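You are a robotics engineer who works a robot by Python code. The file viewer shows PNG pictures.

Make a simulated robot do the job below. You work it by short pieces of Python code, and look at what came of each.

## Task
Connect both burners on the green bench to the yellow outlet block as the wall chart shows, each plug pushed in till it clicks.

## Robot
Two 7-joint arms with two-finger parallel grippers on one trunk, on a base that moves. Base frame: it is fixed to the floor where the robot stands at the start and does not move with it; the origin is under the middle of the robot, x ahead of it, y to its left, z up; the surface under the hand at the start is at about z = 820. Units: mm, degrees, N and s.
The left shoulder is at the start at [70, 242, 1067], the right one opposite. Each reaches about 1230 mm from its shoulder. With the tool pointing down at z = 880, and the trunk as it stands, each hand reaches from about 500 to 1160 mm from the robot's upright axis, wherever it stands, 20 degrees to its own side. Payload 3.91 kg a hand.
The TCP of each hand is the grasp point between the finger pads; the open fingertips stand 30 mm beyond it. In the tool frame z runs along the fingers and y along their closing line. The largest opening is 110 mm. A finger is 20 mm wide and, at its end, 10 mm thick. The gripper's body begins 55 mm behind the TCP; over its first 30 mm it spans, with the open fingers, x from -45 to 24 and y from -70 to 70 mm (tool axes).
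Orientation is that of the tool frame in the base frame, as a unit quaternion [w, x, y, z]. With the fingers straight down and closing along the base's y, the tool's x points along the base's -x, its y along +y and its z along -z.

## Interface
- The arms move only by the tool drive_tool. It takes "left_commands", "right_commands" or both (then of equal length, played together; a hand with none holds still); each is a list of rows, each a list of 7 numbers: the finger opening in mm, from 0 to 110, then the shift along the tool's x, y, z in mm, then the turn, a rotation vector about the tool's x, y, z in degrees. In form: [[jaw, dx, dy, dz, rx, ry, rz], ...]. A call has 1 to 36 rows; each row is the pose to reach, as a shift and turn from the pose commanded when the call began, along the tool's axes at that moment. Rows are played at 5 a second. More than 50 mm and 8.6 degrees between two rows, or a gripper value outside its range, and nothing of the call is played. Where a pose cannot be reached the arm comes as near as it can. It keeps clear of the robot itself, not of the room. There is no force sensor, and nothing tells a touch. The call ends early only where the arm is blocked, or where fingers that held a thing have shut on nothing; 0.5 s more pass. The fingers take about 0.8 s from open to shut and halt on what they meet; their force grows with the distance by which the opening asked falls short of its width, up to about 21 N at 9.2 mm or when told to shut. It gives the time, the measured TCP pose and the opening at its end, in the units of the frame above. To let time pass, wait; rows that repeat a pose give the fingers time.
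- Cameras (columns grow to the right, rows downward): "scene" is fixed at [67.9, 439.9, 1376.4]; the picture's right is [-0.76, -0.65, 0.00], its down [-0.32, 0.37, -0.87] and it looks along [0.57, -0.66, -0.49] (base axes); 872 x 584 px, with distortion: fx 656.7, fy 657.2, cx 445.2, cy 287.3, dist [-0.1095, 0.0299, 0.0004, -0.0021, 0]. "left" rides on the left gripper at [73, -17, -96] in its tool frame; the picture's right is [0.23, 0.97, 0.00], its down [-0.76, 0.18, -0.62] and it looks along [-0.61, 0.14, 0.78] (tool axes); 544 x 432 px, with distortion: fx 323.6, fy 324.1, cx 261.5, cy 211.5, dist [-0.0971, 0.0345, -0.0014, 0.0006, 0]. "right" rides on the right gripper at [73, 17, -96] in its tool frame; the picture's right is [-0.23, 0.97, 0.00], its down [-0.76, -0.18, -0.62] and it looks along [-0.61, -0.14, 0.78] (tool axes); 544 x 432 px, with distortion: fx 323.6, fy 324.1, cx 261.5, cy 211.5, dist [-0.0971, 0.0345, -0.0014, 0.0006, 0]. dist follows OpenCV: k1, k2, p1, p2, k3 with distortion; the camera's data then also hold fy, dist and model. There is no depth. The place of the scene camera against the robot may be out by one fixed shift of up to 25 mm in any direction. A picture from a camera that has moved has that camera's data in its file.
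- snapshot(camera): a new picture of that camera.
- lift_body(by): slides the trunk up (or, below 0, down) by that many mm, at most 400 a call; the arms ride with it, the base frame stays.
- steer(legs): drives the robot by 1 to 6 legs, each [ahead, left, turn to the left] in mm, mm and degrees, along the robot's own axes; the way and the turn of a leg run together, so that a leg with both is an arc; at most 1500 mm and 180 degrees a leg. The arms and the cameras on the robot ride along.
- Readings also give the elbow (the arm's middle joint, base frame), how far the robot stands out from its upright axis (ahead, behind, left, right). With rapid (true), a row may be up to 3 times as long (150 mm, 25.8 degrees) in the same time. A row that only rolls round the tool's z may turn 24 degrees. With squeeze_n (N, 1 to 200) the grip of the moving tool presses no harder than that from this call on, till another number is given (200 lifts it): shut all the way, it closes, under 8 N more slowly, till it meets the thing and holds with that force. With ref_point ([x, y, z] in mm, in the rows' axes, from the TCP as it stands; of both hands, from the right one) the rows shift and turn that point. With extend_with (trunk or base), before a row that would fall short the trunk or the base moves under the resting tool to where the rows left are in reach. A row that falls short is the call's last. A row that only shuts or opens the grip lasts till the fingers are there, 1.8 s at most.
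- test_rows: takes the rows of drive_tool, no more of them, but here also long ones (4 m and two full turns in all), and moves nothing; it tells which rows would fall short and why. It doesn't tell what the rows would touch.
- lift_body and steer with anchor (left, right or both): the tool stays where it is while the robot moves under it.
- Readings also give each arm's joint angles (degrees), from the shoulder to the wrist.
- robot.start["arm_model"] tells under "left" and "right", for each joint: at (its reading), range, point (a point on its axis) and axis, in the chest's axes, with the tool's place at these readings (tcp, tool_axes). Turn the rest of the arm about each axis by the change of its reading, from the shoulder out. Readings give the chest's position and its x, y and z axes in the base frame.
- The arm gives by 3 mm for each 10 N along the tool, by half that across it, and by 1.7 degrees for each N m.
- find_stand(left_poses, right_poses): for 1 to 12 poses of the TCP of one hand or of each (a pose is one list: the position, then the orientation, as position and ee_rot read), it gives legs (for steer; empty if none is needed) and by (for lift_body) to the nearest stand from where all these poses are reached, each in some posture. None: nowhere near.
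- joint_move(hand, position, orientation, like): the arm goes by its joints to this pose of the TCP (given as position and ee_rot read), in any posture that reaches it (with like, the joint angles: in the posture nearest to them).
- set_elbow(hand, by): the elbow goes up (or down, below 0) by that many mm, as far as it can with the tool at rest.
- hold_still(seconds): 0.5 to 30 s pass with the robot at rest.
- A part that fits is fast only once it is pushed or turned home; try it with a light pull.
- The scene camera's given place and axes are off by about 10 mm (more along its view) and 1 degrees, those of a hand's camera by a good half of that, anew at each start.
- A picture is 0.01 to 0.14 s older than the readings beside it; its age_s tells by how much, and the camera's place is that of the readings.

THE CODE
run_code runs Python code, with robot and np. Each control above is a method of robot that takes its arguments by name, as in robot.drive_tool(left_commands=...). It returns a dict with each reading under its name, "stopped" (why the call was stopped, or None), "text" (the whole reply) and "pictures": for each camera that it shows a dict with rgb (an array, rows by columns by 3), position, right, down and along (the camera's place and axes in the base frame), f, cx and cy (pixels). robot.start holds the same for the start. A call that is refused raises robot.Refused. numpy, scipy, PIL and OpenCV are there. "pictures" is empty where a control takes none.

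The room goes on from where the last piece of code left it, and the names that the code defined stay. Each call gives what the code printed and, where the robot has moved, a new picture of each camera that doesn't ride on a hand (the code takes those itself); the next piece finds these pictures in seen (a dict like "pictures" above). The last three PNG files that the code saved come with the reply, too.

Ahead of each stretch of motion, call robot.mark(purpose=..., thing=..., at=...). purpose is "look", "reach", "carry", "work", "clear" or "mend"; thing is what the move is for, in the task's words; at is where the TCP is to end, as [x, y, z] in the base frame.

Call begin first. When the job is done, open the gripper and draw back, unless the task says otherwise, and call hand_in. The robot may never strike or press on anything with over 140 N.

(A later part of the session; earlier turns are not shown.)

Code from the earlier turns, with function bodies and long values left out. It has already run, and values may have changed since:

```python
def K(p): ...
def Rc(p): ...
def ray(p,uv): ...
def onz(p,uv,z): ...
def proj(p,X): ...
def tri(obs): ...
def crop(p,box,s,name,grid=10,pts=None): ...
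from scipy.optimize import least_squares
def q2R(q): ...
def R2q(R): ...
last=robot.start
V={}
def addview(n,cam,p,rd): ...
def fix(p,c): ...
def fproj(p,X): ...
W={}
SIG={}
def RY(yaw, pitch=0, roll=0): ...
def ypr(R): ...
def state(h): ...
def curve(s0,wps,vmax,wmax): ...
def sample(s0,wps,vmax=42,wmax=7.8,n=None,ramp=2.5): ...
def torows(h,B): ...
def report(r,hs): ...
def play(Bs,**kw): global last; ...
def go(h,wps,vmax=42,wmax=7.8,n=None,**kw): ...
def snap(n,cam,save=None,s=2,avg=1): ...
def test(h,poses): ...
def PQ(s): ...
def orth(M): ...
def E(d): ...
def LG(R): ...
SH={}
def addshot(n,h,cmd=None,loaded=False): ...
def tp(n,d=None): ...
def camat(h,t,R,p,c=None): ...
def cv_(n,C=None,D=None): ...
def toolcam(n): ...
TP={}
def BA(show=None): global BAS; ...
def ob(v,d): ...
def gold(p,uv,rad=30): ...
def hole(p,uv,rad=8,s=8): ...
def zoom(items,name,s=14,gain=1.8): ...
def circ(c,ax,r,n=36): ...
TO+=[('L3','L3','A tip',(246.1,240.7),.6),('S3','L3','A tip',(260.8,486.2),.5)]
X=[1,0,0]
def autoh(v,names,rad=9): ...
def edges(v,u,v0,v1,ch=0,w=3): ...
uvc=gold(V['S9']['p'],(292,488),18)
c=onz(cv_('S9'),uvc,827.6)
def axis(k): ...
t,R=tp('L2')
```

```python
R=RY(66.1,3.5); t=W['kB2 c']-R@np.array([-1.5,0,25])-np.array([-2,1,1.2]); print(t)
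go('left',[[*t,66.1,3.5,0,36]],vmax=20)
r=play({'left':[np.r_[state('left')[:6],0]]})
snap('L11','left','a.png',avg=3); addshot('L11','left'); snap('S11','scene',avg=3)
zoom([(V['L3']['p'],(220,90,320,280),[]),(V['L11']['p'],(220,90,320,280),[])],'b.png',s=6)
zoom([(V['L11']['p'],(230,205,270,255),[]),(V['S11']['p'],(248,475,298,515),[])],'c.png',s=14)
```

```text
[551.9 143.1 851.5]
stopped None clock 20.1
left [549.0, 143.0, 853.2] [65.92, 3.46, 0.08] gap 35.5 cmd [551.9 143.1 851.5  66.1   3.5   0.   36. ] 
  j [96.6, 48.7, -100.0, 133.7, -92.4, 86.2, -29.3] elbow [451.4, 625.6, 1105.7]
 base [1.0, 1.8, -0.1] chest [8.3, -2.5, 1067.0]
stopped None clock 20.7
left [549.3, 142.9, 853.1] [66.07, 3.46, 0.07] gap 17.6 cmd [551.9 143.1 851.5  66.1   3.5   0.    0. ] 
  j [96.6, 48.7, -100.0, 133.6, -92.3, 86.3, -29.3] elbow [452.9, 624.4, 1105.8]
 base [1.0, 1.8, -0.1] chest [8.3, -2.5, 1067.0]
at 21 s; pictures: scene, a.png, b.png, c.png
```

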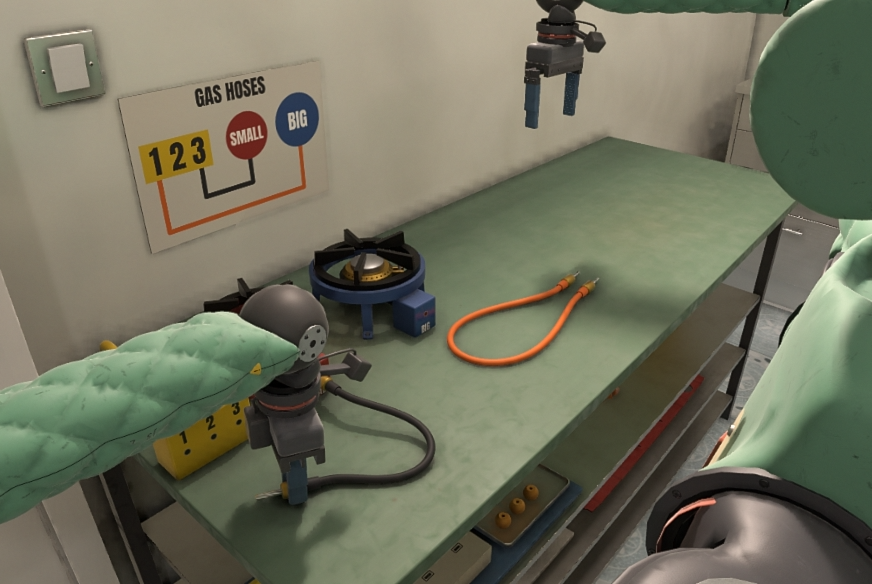

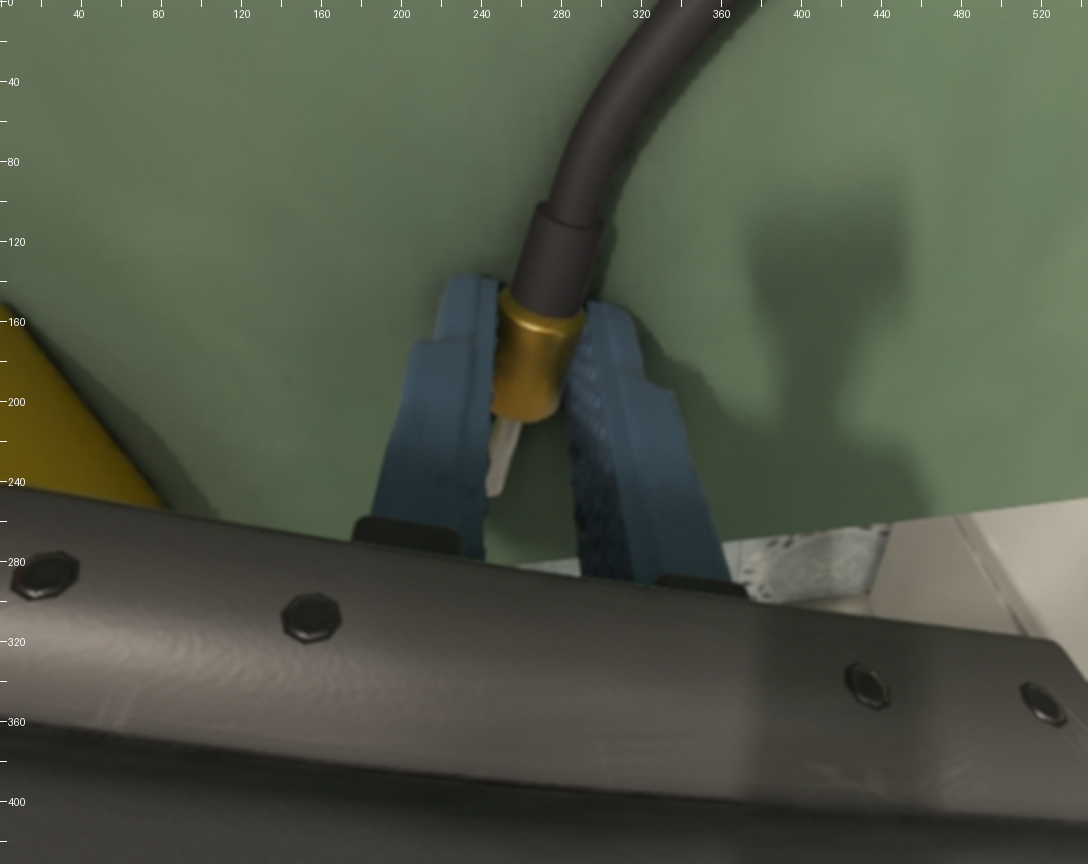

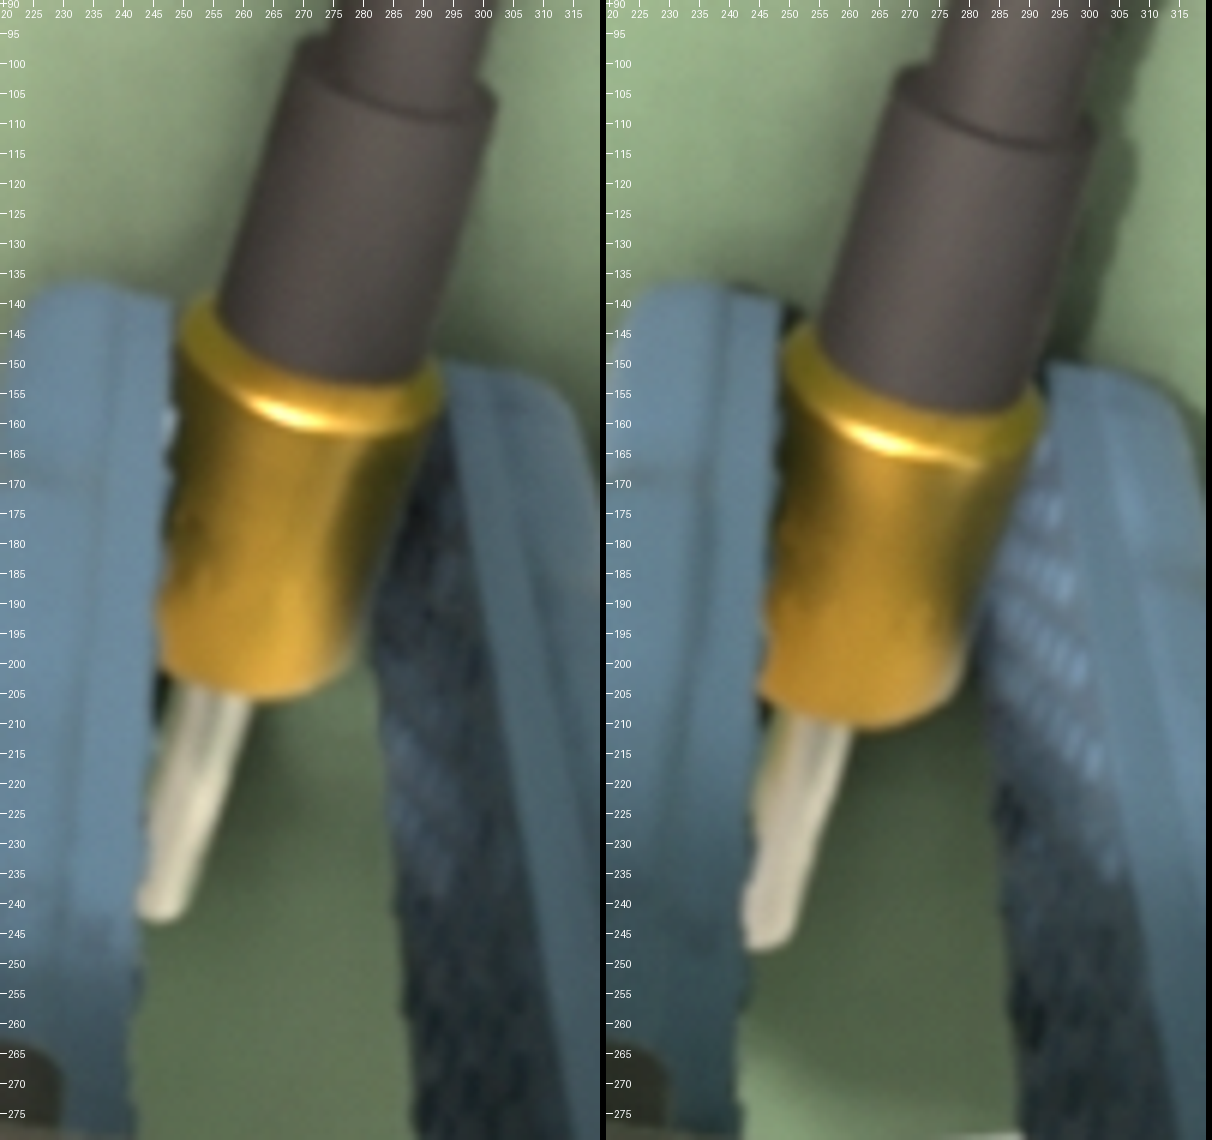

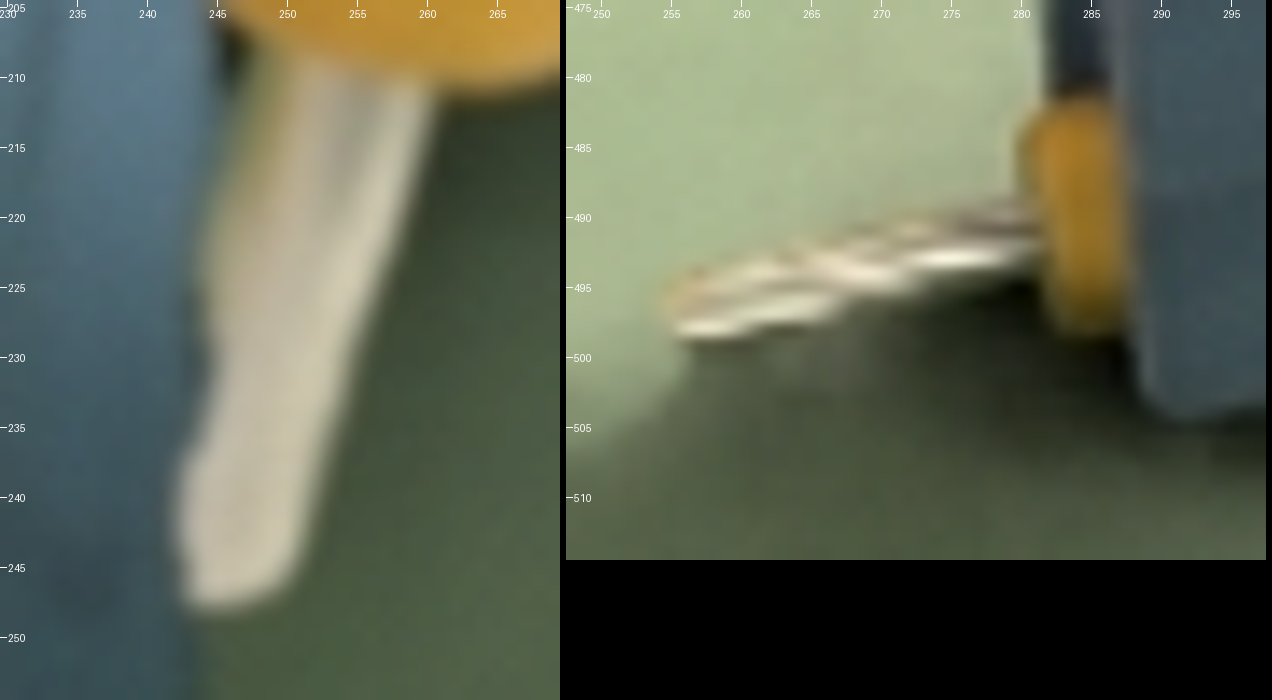

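```python
TP['B tip']=np.array([-44,0,24.])
TO+=[('L11','L11','B tip',(245.6,245.2),.6),('S11','L11','B tip',(255.4,496.7),.5)]
robot.mark(purpose='carry',thing='plug of the black hose to outlet 3',at=[614,134.5,876])
go('left',[[562,142,872,52,2,0,0],[595,136,877,12,0,0,0],[614,134.4,876.4,0,-.4,0,0]],vmax=30,wmax=7.5)
snap('L12','left','a.png',avg=3); addshot('L12','left'); snap('S12','scene',avg=3)
crop(V['S12']['p'],(210,385,310,475),9,'c.png')
zoom([(V['L11']['p'],(220,90,320,280),[]),(V['L12']['p'],(220,90,320,280),[])],'b.png',s=6)
```

```text
stopped None clock 23.6
left [611.3, 135.7, 877.0] [0.12, -0.46, 0.12] gap 17.6 cmd [614.  134.4 876.4  -0.   -0.4   0.    0. ] 
  j [96.9, 47.4, -97.3, 125.3, -87.3, 85.5, -102.4] elbow [462.6, 614.7, 1112.8]
 base [1.0, 1.8, -0.1] chest [8.6, -2.6, 1066.8]
at 24 s; pictures: scene, a.png, c.png, b.png
```

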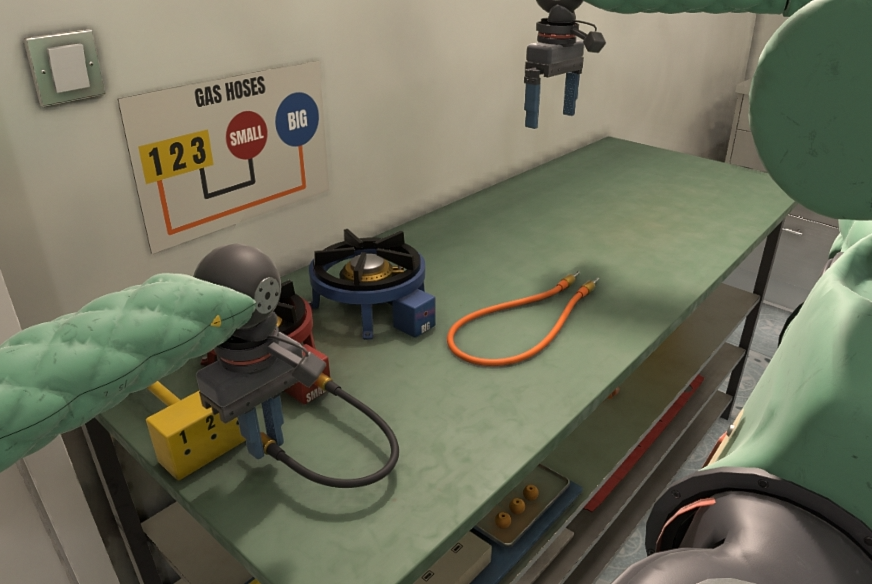

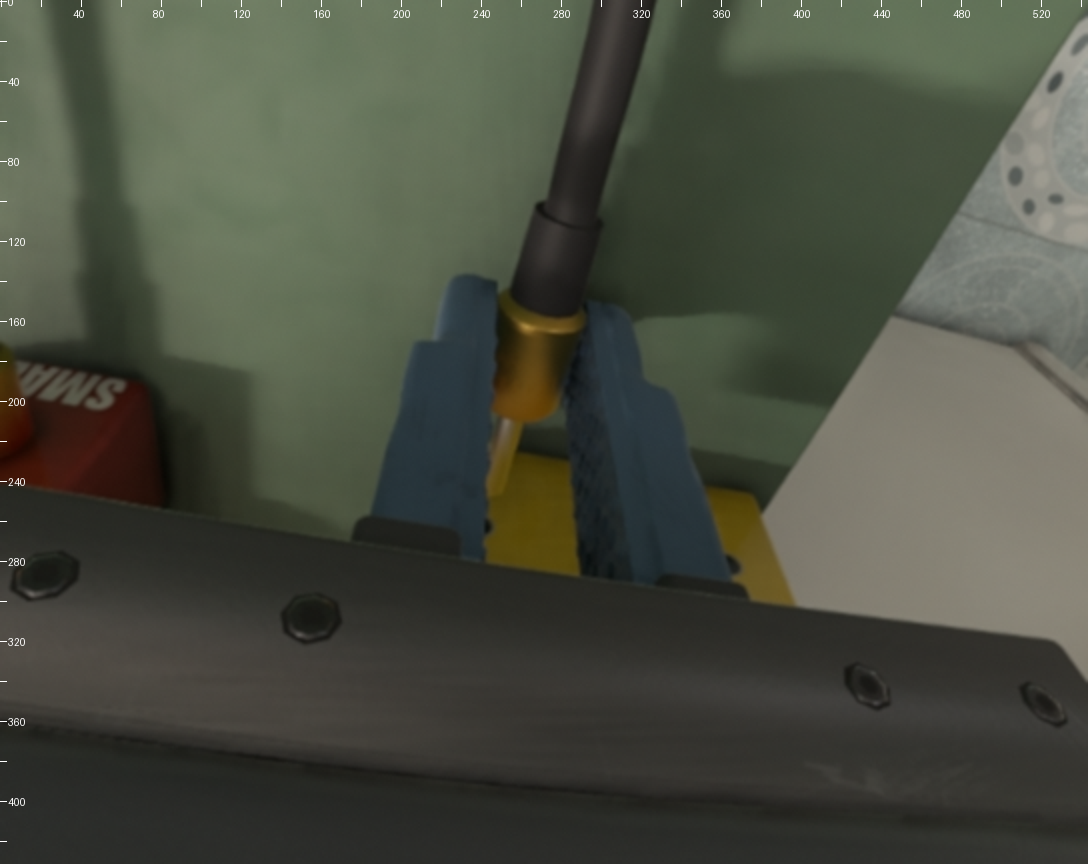

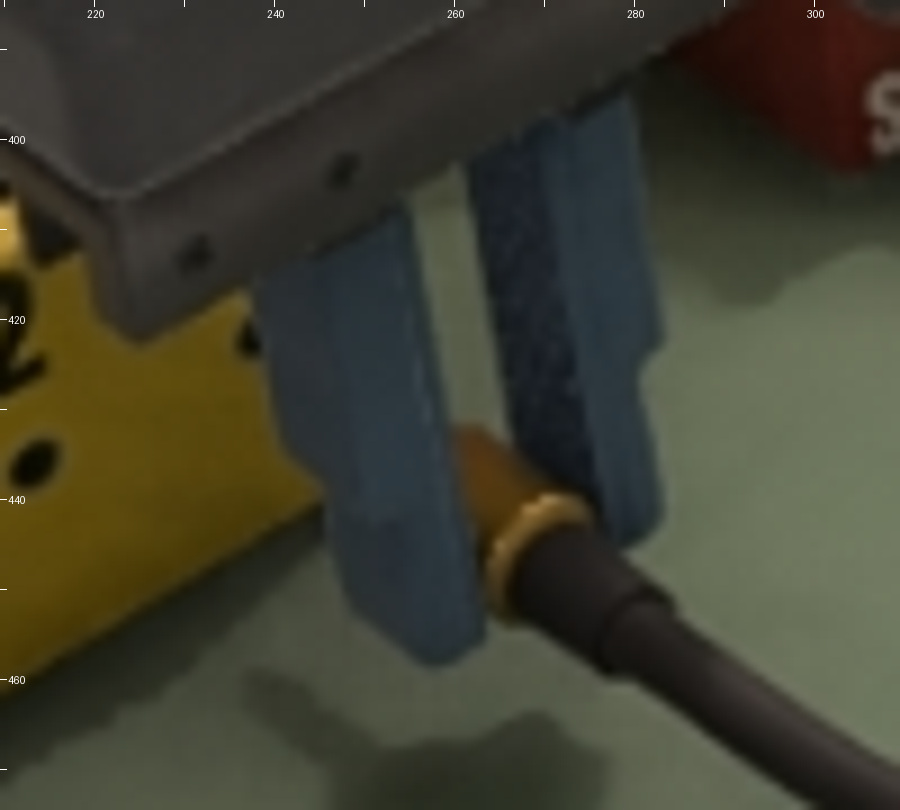

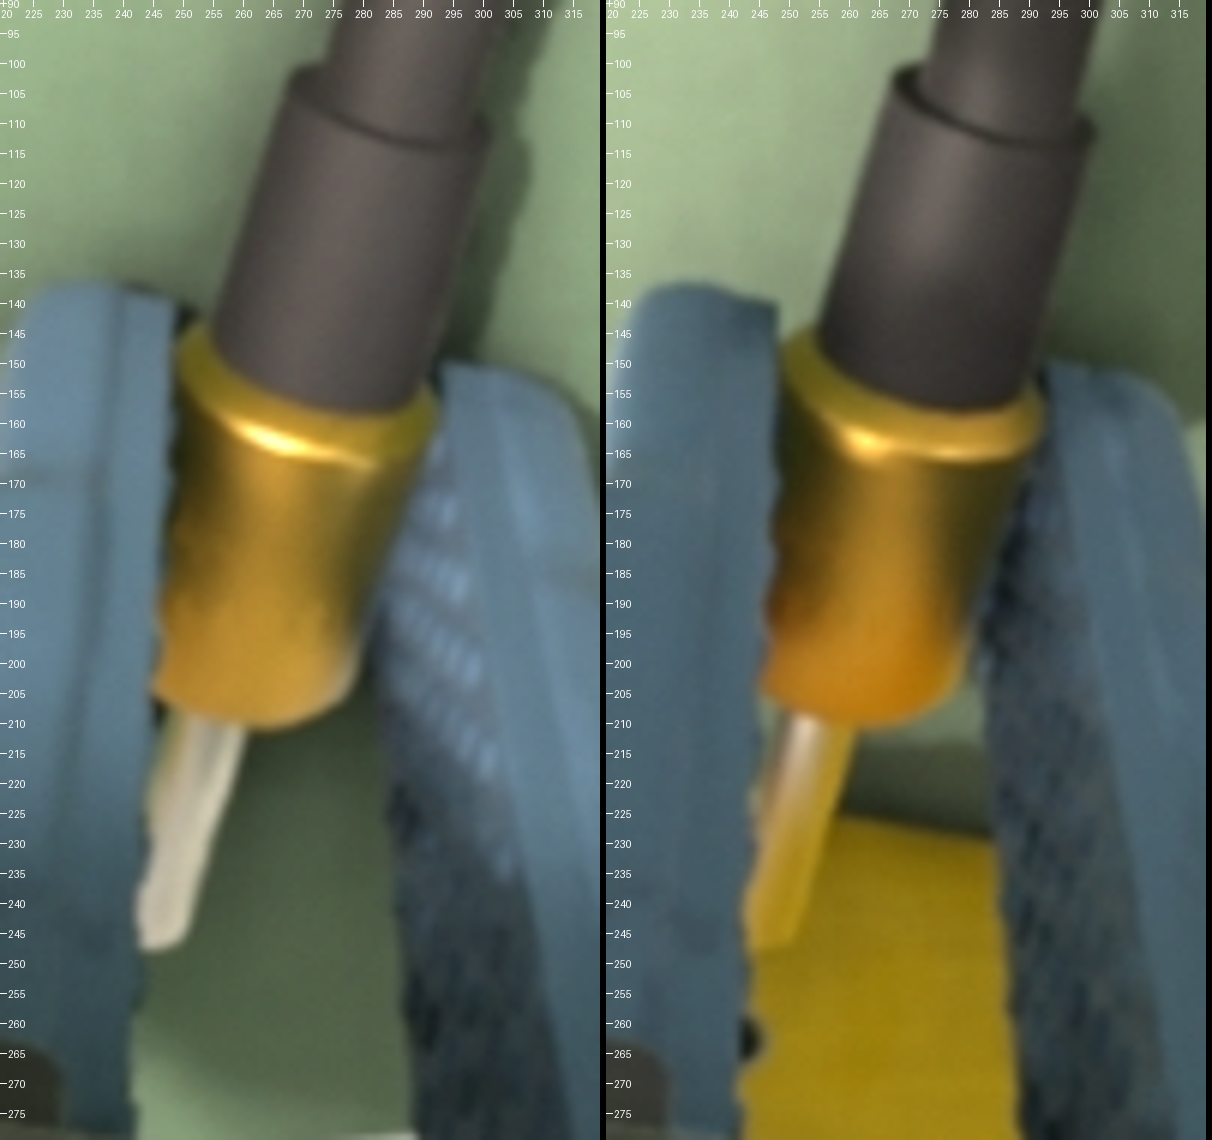

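```python
ob('L12',{'s3':(239.3,262.2),'s1':(363.2,281.6),'y bot FL':(377.5,247)})
BA(['s3','s1','B tip','A tip'])
t,R=tp('L11');print('tip on table in tool',R.T@(W['kB2 tip']-t),R.T@(W['kB2 c']-t))
t,R=tp('L12');print(t,ypr(R),'hole in tool',R.T@(W['s3']-t))
zoom([(V['L12']['p'],(228,235,268,275),[fproj(cv_('L12'),circ(W['s3'],X,r)) for r in(3.6,4.5)]+[fproj(toolcam('L12'),circ(TP['B tip'],X,2))]),(V['L12']['p'],(345,260,385,300),[fproj(cv_('L12'),circ(W['s1'],X,r)) for r in(3.6,4.5)])],'a.png',gain=2.,s=16)
```

```text
scene [-2.38, -14.09, -7.64, -0.01, 0.02, -0.31] +- [2.9 3.4 1.8 0.2 0.2 0.1]
left [-2.62, 0.72, 3.95, 0.05, 0.4, -0.1] +- [0.4 0.4 0.5 0.1 0.2 0.1]
right [1.42, -2.5, 14.69, -0.14, 0.18, 0.07] +- [1.5 1.4 0.7 0.6 0.6 0.3]
off {'left': array([-2.2,  1. ,  0.9]), 'right': array([ 0. , -1. ,  0.1])}
s1 [667.8 207.5 853.1] +- [0.6 0.6 0.7] {'L0': 0.2, 'L1': 0.3, 'L12': 0.2, 'L2': 0.1, 'L4': 0.1, 'S0': 0.2}
s3 [667.7 135.7 852.9] +- [0.5 0.5 0.6] {'L0': 0.2, 'L10': 0.0, 'L12': 0.2, 'L2': 0.1, 'L3': 0.1, 'L4': 0.3, 'L5': 0.0, 'L6': 0.0, 'L9': 0.0, 'S0': 0.1}
kA tip [578.2 170.6 829.7] +- [0.7 0.9 1.3] {'L1': 0.3, 'L2': 0.2, 'S0': 0.0}
kB tip [535.1 171.9 834.5] +- [0.9 0.9 1.5] {'L1': 0.1, 'S0': 0.1}
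A tip [-41.7   0.4  25. ] +- [0.7 0.4 0.8] [('L3', 0.2), ('S3', 0.4)]
B tip [-43.5   0.4  23.4] +- [0.8 0.4 0.9] [('L11', 0.1), ('S11', 0.2)]
tip on table in tool [-43.3  -0.3  24.4] [-1.4 -0.4 24.9]
[611.  135.8 877.2] [ 0.1 -0.4  0.1] hole in tool [-56.9  -0.3  23.9]
at 24 s; pictures: a.png
```

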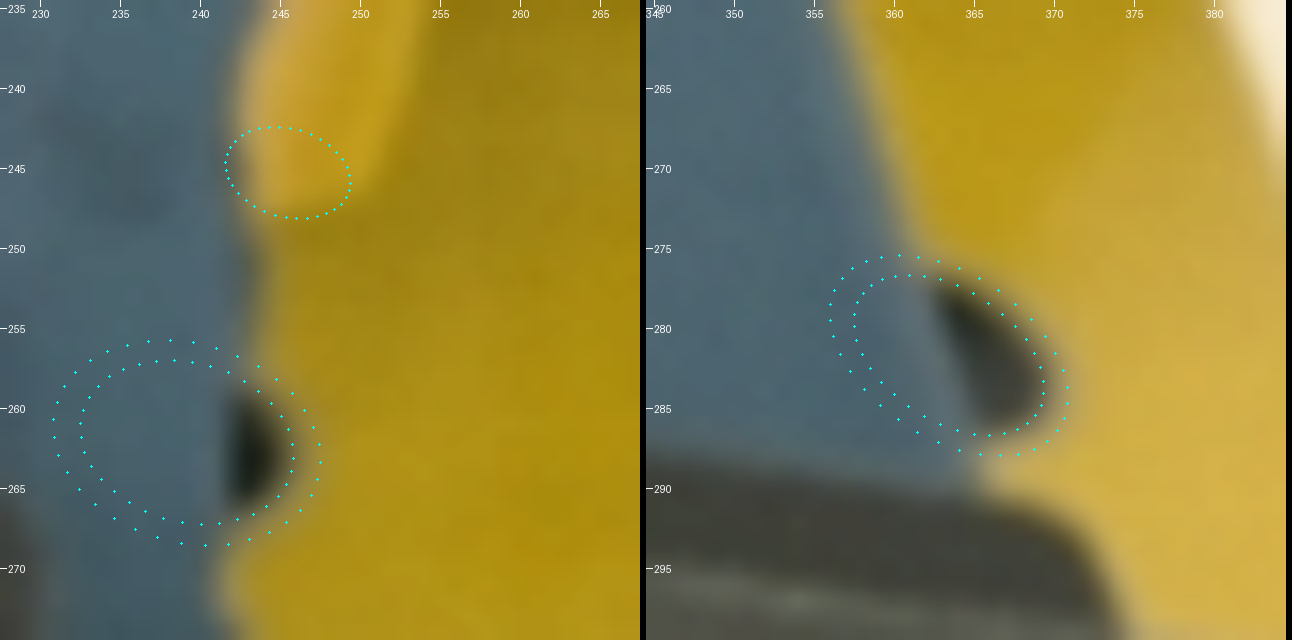

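```python
robot.mark(purpose='work',thing='plug of the black hose into outlet 3',at=[657,134,876.4])
go('left',[[622,133.9,876.3,0,-.4,0,0],[631.4,133.9,876.3,0,-.4,0,0]],vmax=6)
snap('L13','left',avg=3); addshot('L13','left',loaded=True)
zoom([(V['L12']['p'],(220,90,320,280),[]),(V['L13']['p'],(220,90,320,280),[])],'b.png',s=6)
```

```text
stopped None clock 25.4
left [628.1, 136.0, 878.0] [0.11, -0.23, 0.0] gap 17.7 cmd [631.4 133.9 876.3   0.   -0.4   0.    0. ] 
  j [96.7, 46.8, -97.0, 123.1, -87.4, 85.6, -103.9] elbow [465.2, 610.5, 1110.5]
 base [1.0, 1.8, -0.1] chest [8.5, -2.7, 1066.8]
at 25 s; pictures: scene, b.png
```

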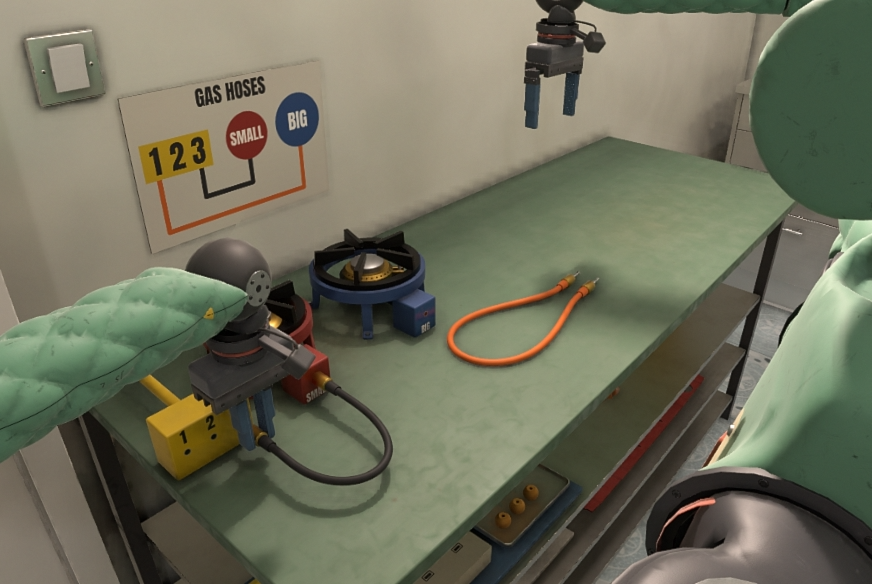

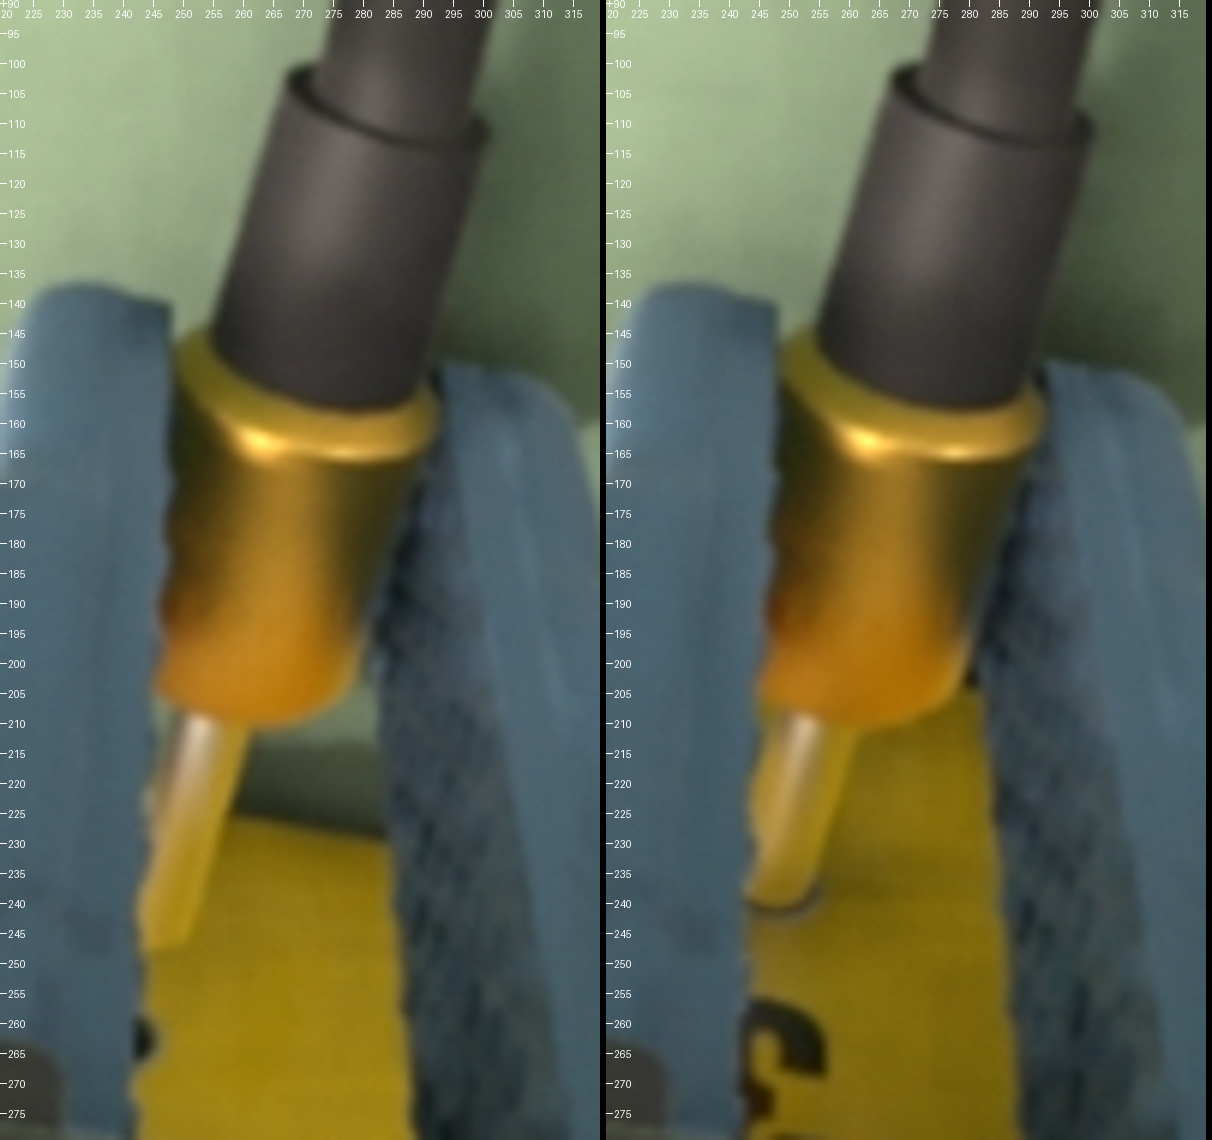

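```python
go('left',[[660.2,133.9,876.3,0,-.4,0,0]],vmax=6)
snap('L14','left',avg=2); addshot('L14','left',loaded=True)
robot.mark(purpose='work',thing='light pull on the plug in outlet 3',at=[652,134,876.4])
go('left',[[652,133.9,876.3,0,-.4,0,0]],vmax=6)
snap('L15','left',avg=2); addshot('L15','left',loaded=True)
zoom([(V['L14']['p'],(220,90,320,280),[]),(V['L15']['p'],(220,90,320,280),[])],'b.png',s=6)
```

```text
stopped None clock 27.3
left [653.2, 135.1, 878.7] [0.0, -1.26, 0.11] gap 18.1 cmd [660.2 133.9 876.3   0.   -0.4   0.    0. ] 
  j [96.2, 45.6, -96.7, 119.2, -86.4, 86.3, -106.8] elbow [475.1, 601.8, 1106.5]
 base [0.9, 1.8, -0.1] chest [6.1, -1.4, 1066.0]
stopped None clock 28.4
left [652.8, 135.1, 878.5] [0.11, -0.34, 0.11] gap 17.6 cmd [652.  133.9 876.3   0.   -0.4   0.    0. ] 
  j [96.3, 45.9, -96.5, 120.1, -87.4, 86.0, -106.0] elbow [467.6, 606.9, 1108.2]
 base [1.2, 1.8, -0.1] chest [9.7, -2.2, 1067.0]
at 28 s; pictures: scene, b.png
```

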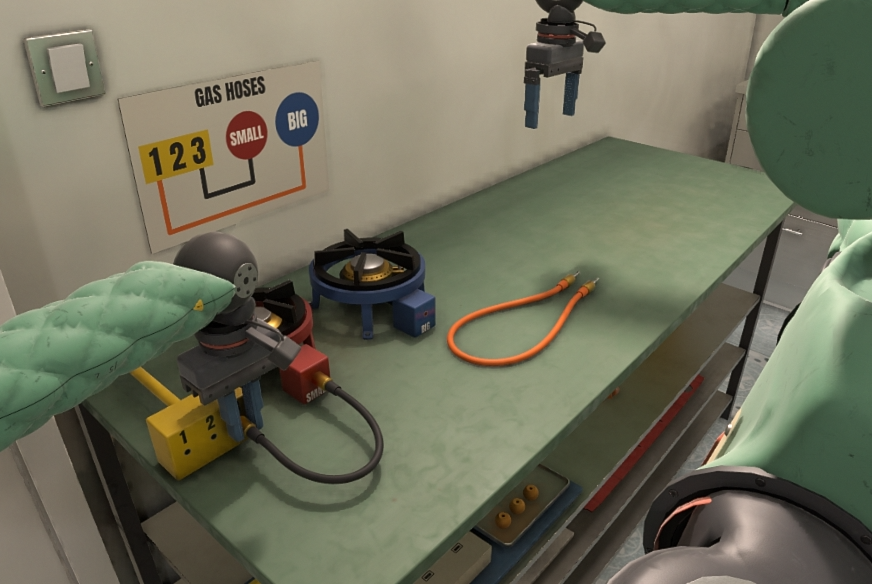

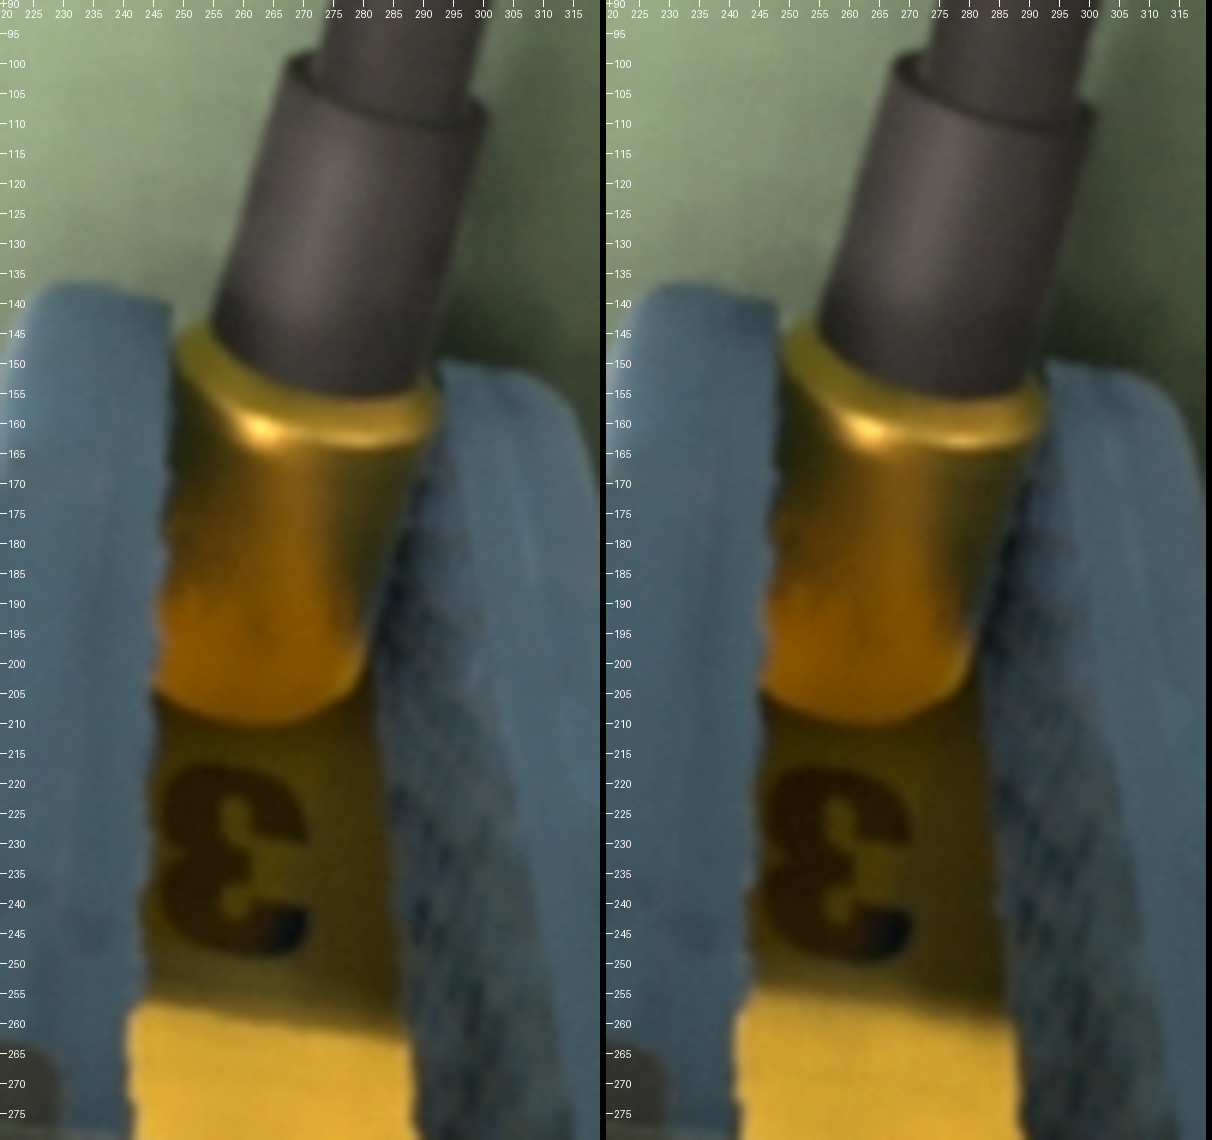

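```python
AM=robot.start['arm_model']
cp=np.array(last['chest position']);cA=np.array(last['chest axes']).T
def FK(h,q):
    m=AM[h];R=np.eye(3);t=np.zeros(3);pts=[]
    for i in range(7):
        a=np.array(m['axis'][i]);p=np.array(m['point'][i]);pts.append(cp+cA@(R@p+t))
        Ri=E(a/np.linalg.norm(a)*(q[i]-m['at'][i])); t=R@(p-Ri@p)+t; R=R@Ri
    return cp+cA@(R@np.array(m['tcp'])+t),orth(cA@R@np.array(m['tool_axes']).T),pts
for h in('left','right'):
    t,R,pts=FK(h,last[h+'_joint angles']);print(t,ypr(R),pts[3])
def IK(h,s,q0,ez=None):
    rg=np.array(AM[h]['range']);Rt=RY(*s[3:6])
    def f(q):
        t,R,pts=FK(h,q); return np.r_[t-s[:3],5*LG(R@Rt.T),.005*(q-q0),0 if ez is None else .05*(pts[3][2]-ez)]
    r=least_squares(f,np.clip(q0,rg[:,0]+1,rg[:,1]-1),bounds=(rg[:,0],rg[:,1])); return r.x,np.linalg.norm(r.fun[:6]),FK(h,r.x)[2][3]
path=[[578,-497,960,-86,0,0],[578,-497,852,-86,0,0],[580,-300,960,-30,0,0],[580,0,960,0,0,0],[612,207,876,0,0,0],[660,207,876,0,0,0],[500,-400,852,-86,0,0],[660,-208,876,0,0,0]]
for q0 in([100,70,-90,120,90,-86,0],[100,70,-90,120,-90,86,0],[100,70,90,120,90,-86,0]):
    print(q0);q=np.array(q0,float)
    for s in path:
        q,e,el=IK('right',np.array(s,float),q,1120);print(s[:4],q,round(e,1),el)
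```

```text
[646.7 136.9 885.1] [ 0.1  0.2 -0.1] [ 471.9  605.4 1107. ]
[ 655.6 -531.2 1135.8] [ 0.   0.4 -0. ] [ 182.7 -698.5 1338.4]
[100, 70, -90, 120, 90, -86, 0]
[578, -497, 960, -86] [ 130.7   82.3 -123.9  121.6   97.7  -92.9  123.9] 0.0 [ 162.2 -774.1 1119.6]
[578, -497, 852, -86] [ 133.    81.2 -139.6  122.3   91.4  -80.9  124.2] 0.0 [ 167.7 -773.1 1119.9]
[580, -300, 960, -30] [102.7  66.5 -94.  128.6  98.7 -92.8  92.2] 0.0 [ 314.8 -723.5 1120.2]
[580, 0, 960, 0] [ 96.   32.1 -86.6 122.1  97.8 -92.9  90.3] 0.0 [ 545.7 -498.5 1120. ]
[612, 207, 876, 0] [ 96.    9.  -96.2 103.5  94.5 -83.5  93.8] 0.0 [ 608.3 -290.7 1120. ]
[660, 207, 876, 0] [ 96.    8.7 -96.7  97.7  95.1 -83.4  88.3] 0.0 [ 608.5 -288.  1120. ]
[500, -400, 852, -86] [ 130.    80.8 -136.2  136.3   89.3  -81.1  139.1] 0.0 [ 174.  -771.9 1119.7]
[660, -208, 876, 0] [  99.5   52.3 -101.6  119.4   93.1  -83.5   66.3] 0.0 [ 426.9 -647.7 1120.1]
[100, 70, -90, 120, -90, 86, 0]
[578, -497, 960, -86] [ 130.7   82.3 -123.8  121.6  -82.3   92.9  -56.1] 0.0 [ 162.3 -774.1 1119.5]
[578, -497, 852, -86] [ 133.    81.2 -139.6  122.3  -88.6   80.9  -55.8] 0.0 [ 167.8 -773.1 1119.9]
[580, -300, 960, -30] [102.7  66.5 -94.  128.6 -81.3  92.8 -87.8] 0.0 [ 314.9 -723.5 1120.2]
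[580, 0, 960, 0] [ 96.   32.1 -86.5 122.1 -82.2  92.9 -89.7] 0.0 [ 545.8 -498.4 1120. ]
[612, 207, 876, 0] [ 96.    9.  -96.2 103.5 -85.5  83.5 -86.2] 0.0 [ 608.3 -290.6 1120. ]
[660, 207, 876, 0] [ 96.    8.7 -96.7  97.7 -84.9  83.4 -91.7] 0.0 [ 608.5 -287.9 1120. ]
[500, -400, 852, -86] [ 129.9   80.8 -136.2  136.3  -90.7   81.1  -40.9] 0.0 [ 174.1 -771.9 1119.7]
[660, -208, 876, 0] [  99.5   52.3 -101.6  119.4  -86.9   83.6 -113.7] 0.0 [ 427.  -647.6 1120.1]
[100, 70, 90, 120, 90, -86, 0]
[578, -497, 960, -86] [167.   17.9 147.  128.2 164.  -25.5  63.3] 112.2 [ 216.  -427.5 1556.2]
[578, -497, 852, -86] [159.7  24.  147.  129.9 164.  -14.4  61.5] 121.7 [ 269.2 -480.6 1512.6]
[580, -300, 960, -30] [170.   17.8 147.  144.  164.   -8.1   8.8] 248.4 [ 190.2 -426.8 1563.4]
[580, 0, 960, 0] [170.   64.3 147.  144.  164.   -5.5 -35.8] 486.7 [ 139.2 -738.1 1276. ]
[612, 207, 876, 0] [ 170.   147.   147.   144.  -152.9   60.1  172. ] 543.7 [  20.5 -520.1  605.1]
[660, 207, 876, 0] [ 170.   147.   147.   142.7 -154.2   57.4  172. ] 562.5 [  20.5 -520.1  605.1]
[500, -400, 852, -86] [ 170.   125.6  147.   138.5 -164.   115.   172. ] 798.0 [  43.7 -670.6  736.8]
[660, -208, 876, 0] [ 170.   147.   147.   144.  -164.    88.9  172. ] 499.1 [  20.5 -520.1  605.1]
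at 28 s; pictures: none, as the robot has not moved
```

```python
print('cabinet top',tri([(cv_('L1'),(505,170)),(cv_('L10'),(461,214))]),'bottom',onz(cv_('L1'),(502,257),0))
print('door bottom',onz(cv_('L0'),(365,102),0),onz(cv_('L0'),(480,132),0))
q0=np.array(last['right_joint angles']);q1,e,el=IK('right',np.array([578,-490,980,-86,0,0.]),np.array([115,78,-108,122,98,-93,120.]),1130);print(q1,el)
for a in np.linspace(0,1,9):
    t,R,pts=FK('right',q0+a*(q1-q0));print(t,ypr(R),pts[3])
print(IK('left',np.array([600,420,1060,0,0,0.]),np.array(last['left_joint angles']),1150))
test('left',[[640,136,930,0,0,0,36],[600,420,1060,0,0,0,36]])
S=cv_('S9')
oc={}
for n,uv in [('oA',(569,279)),('oB',(589,285.5))]:
    print(n,onz(S,uv,827.5))
print(onz(S,(578.5,271),830),onz(S,(598,277.5),830))
zoom([(V['S9']['p'],(545,260,610,305),[])],'a.png',s=18,gain=1.4)
```

```text
cabinet top (array([-33.3, 988.6,  96. ]), [1.4, 1.4]) bottom [ -94.9 1654.4    0. ]
door bottom [906.3 589.3   0. ] [ 899.9 1144.4    0. ]
[ 133.5   81.3 -124.8  121.6   99.5  -93.9  124.7] [ 166.5 -772.2 1129.8]
[ 655.6 -531.2 1135.8] [ 0.   0.4 -0. ] [ 182.7 -698.5 1338.4]
[ 590.7 -618.2 1127.7] [-19.8   1.4   1.3] [  95.6 -727.  1309.3]
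[ 539.5 -667.5 1090.3] [-36.6  -0.4   4.8] [  35.9 -750.1 1254.1]
[ 514.4 -677.8 1038.9] [-49.5  -4.6   7.5] [  10.2 -767.3 1188.1]
[ 515.8 -655.   991.5] [-58.9  -9.2   8.1] [  17.6 -778.4 1127.5]
[ 533.9 -610.7  961.2] [-65.9 -12.    6.5] [  50.4 -783.6 1085.9]
[ 556.1 -559.2  951.7] [-71.9 -11.5   3.6] [  95.9 -783.7 1072.2]
[ 572.4 -515.1  959.8] [-78.2  -7.3   0.9] [ 139.3 -779.6 1088.4]
[ 578. -490.  980.] [-86.   0.  -0.] [ 166.5 -772.2 1129.8]
(array([ 118.4,   73.7, -100.7,  119.8,  -74.9,  100.4, -133.3]), np.float64(0.00030723414593998105), array([ 238.6,  751.6, 1149.9]))
every row is in reach
oA [ 577.9 -499.3  827.5]
oB [ 537.9 -502.   827.5]
[ 578.7 -533.9  830. ] [ 538.5 -535.4  830. ]
at 28 s; pictures: scene, a.png
```

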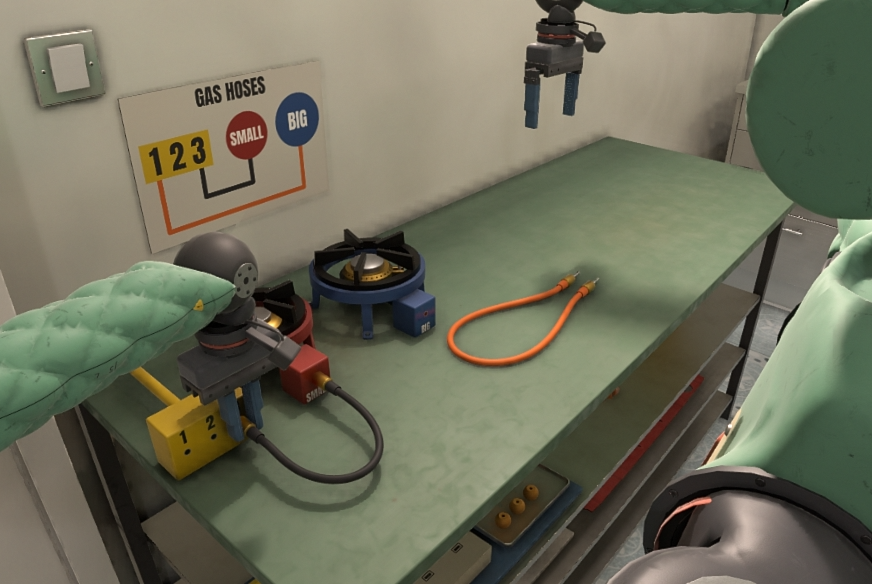

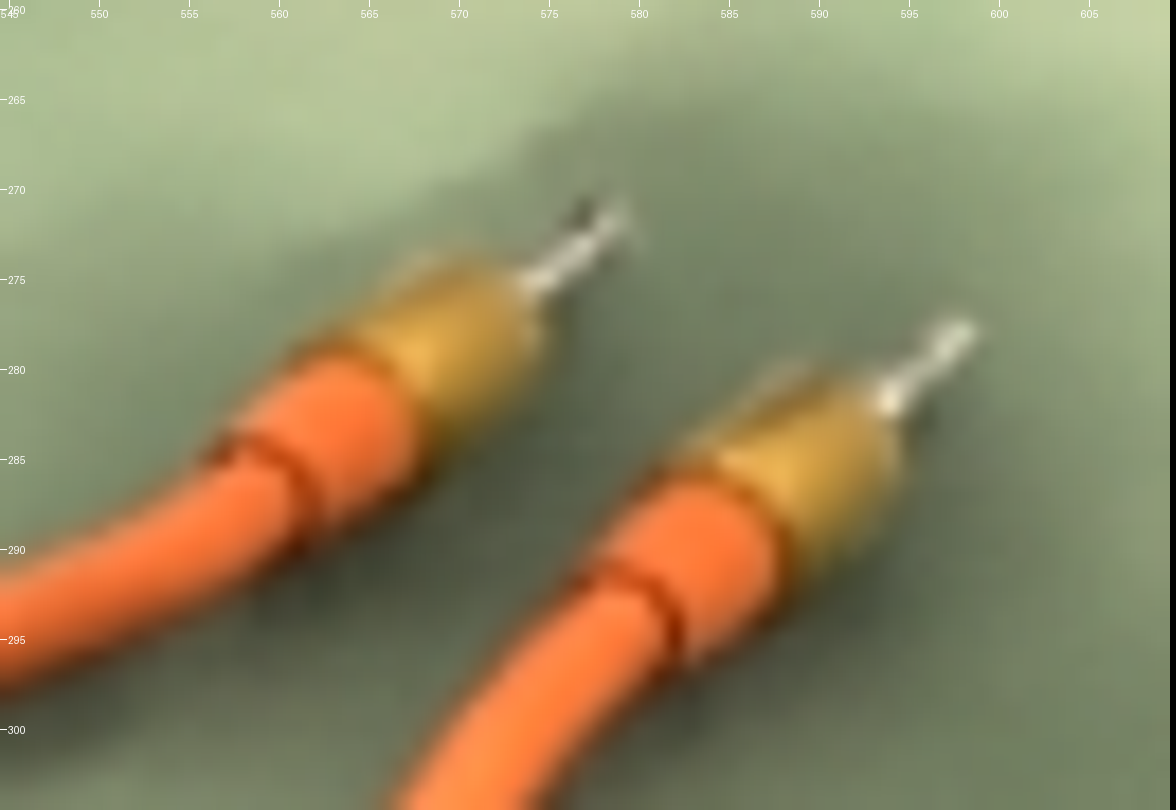

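```python
robot.mark(purpose='clear',thing='plug in outlet 3',at=[590,420,1040])
r=play({'left':[np.r_[state('left')[:6],36]]})
snap('L16','left',avg=2); addshot('L16','left')
go('left',[[636,138,925,0,0,0,36],[605,260,1005,0,0,0,36],[590,420,1040,0,0,0,36]])
snap('L17','left','a.png',avg=3); addshot('L17','left'); snap('S17','scene',avg=3)
crop(V['S17']['p'],(130,330,430,530),5,'c.png')
crop(V['L16']['p'],(170,90,420,290),4,'b.png')
```

```text
stopped None clock 29.4
left [650.4, 135.3, 876.8] [0.11, -0.34, 0.11] gap 35.9 cmd [652.  133.9 876.3   0.   -0.4   0.   36. ] 
  j [96.7, 45.9, -97.2, 120.4, -87.2, 85.6, -105.8] elbow [469.5, 601.7, 1109.2]
 base [0.9, 1.8, -0.1] chest [8.6, -2.3, 1065.8]
stopped None clock 32.7
left [587.2, 423.5, 1042.0] [0.0, -0.11, 0.11] gap 35.9 cmd [ 590.  420. 1040.    0.   -0.    0.   36.] 
  j [108.9, 76.0, -90.6, 122.4, -76.7, 102.2, -132.2] elbow [227.6, 759.1, 1121.9]
 base [1.0, 1.8, -0.1] chest [7.1, -0.4, 1067.9]
at 33 s; pictures: scene, a.png, c.png, b.png
```

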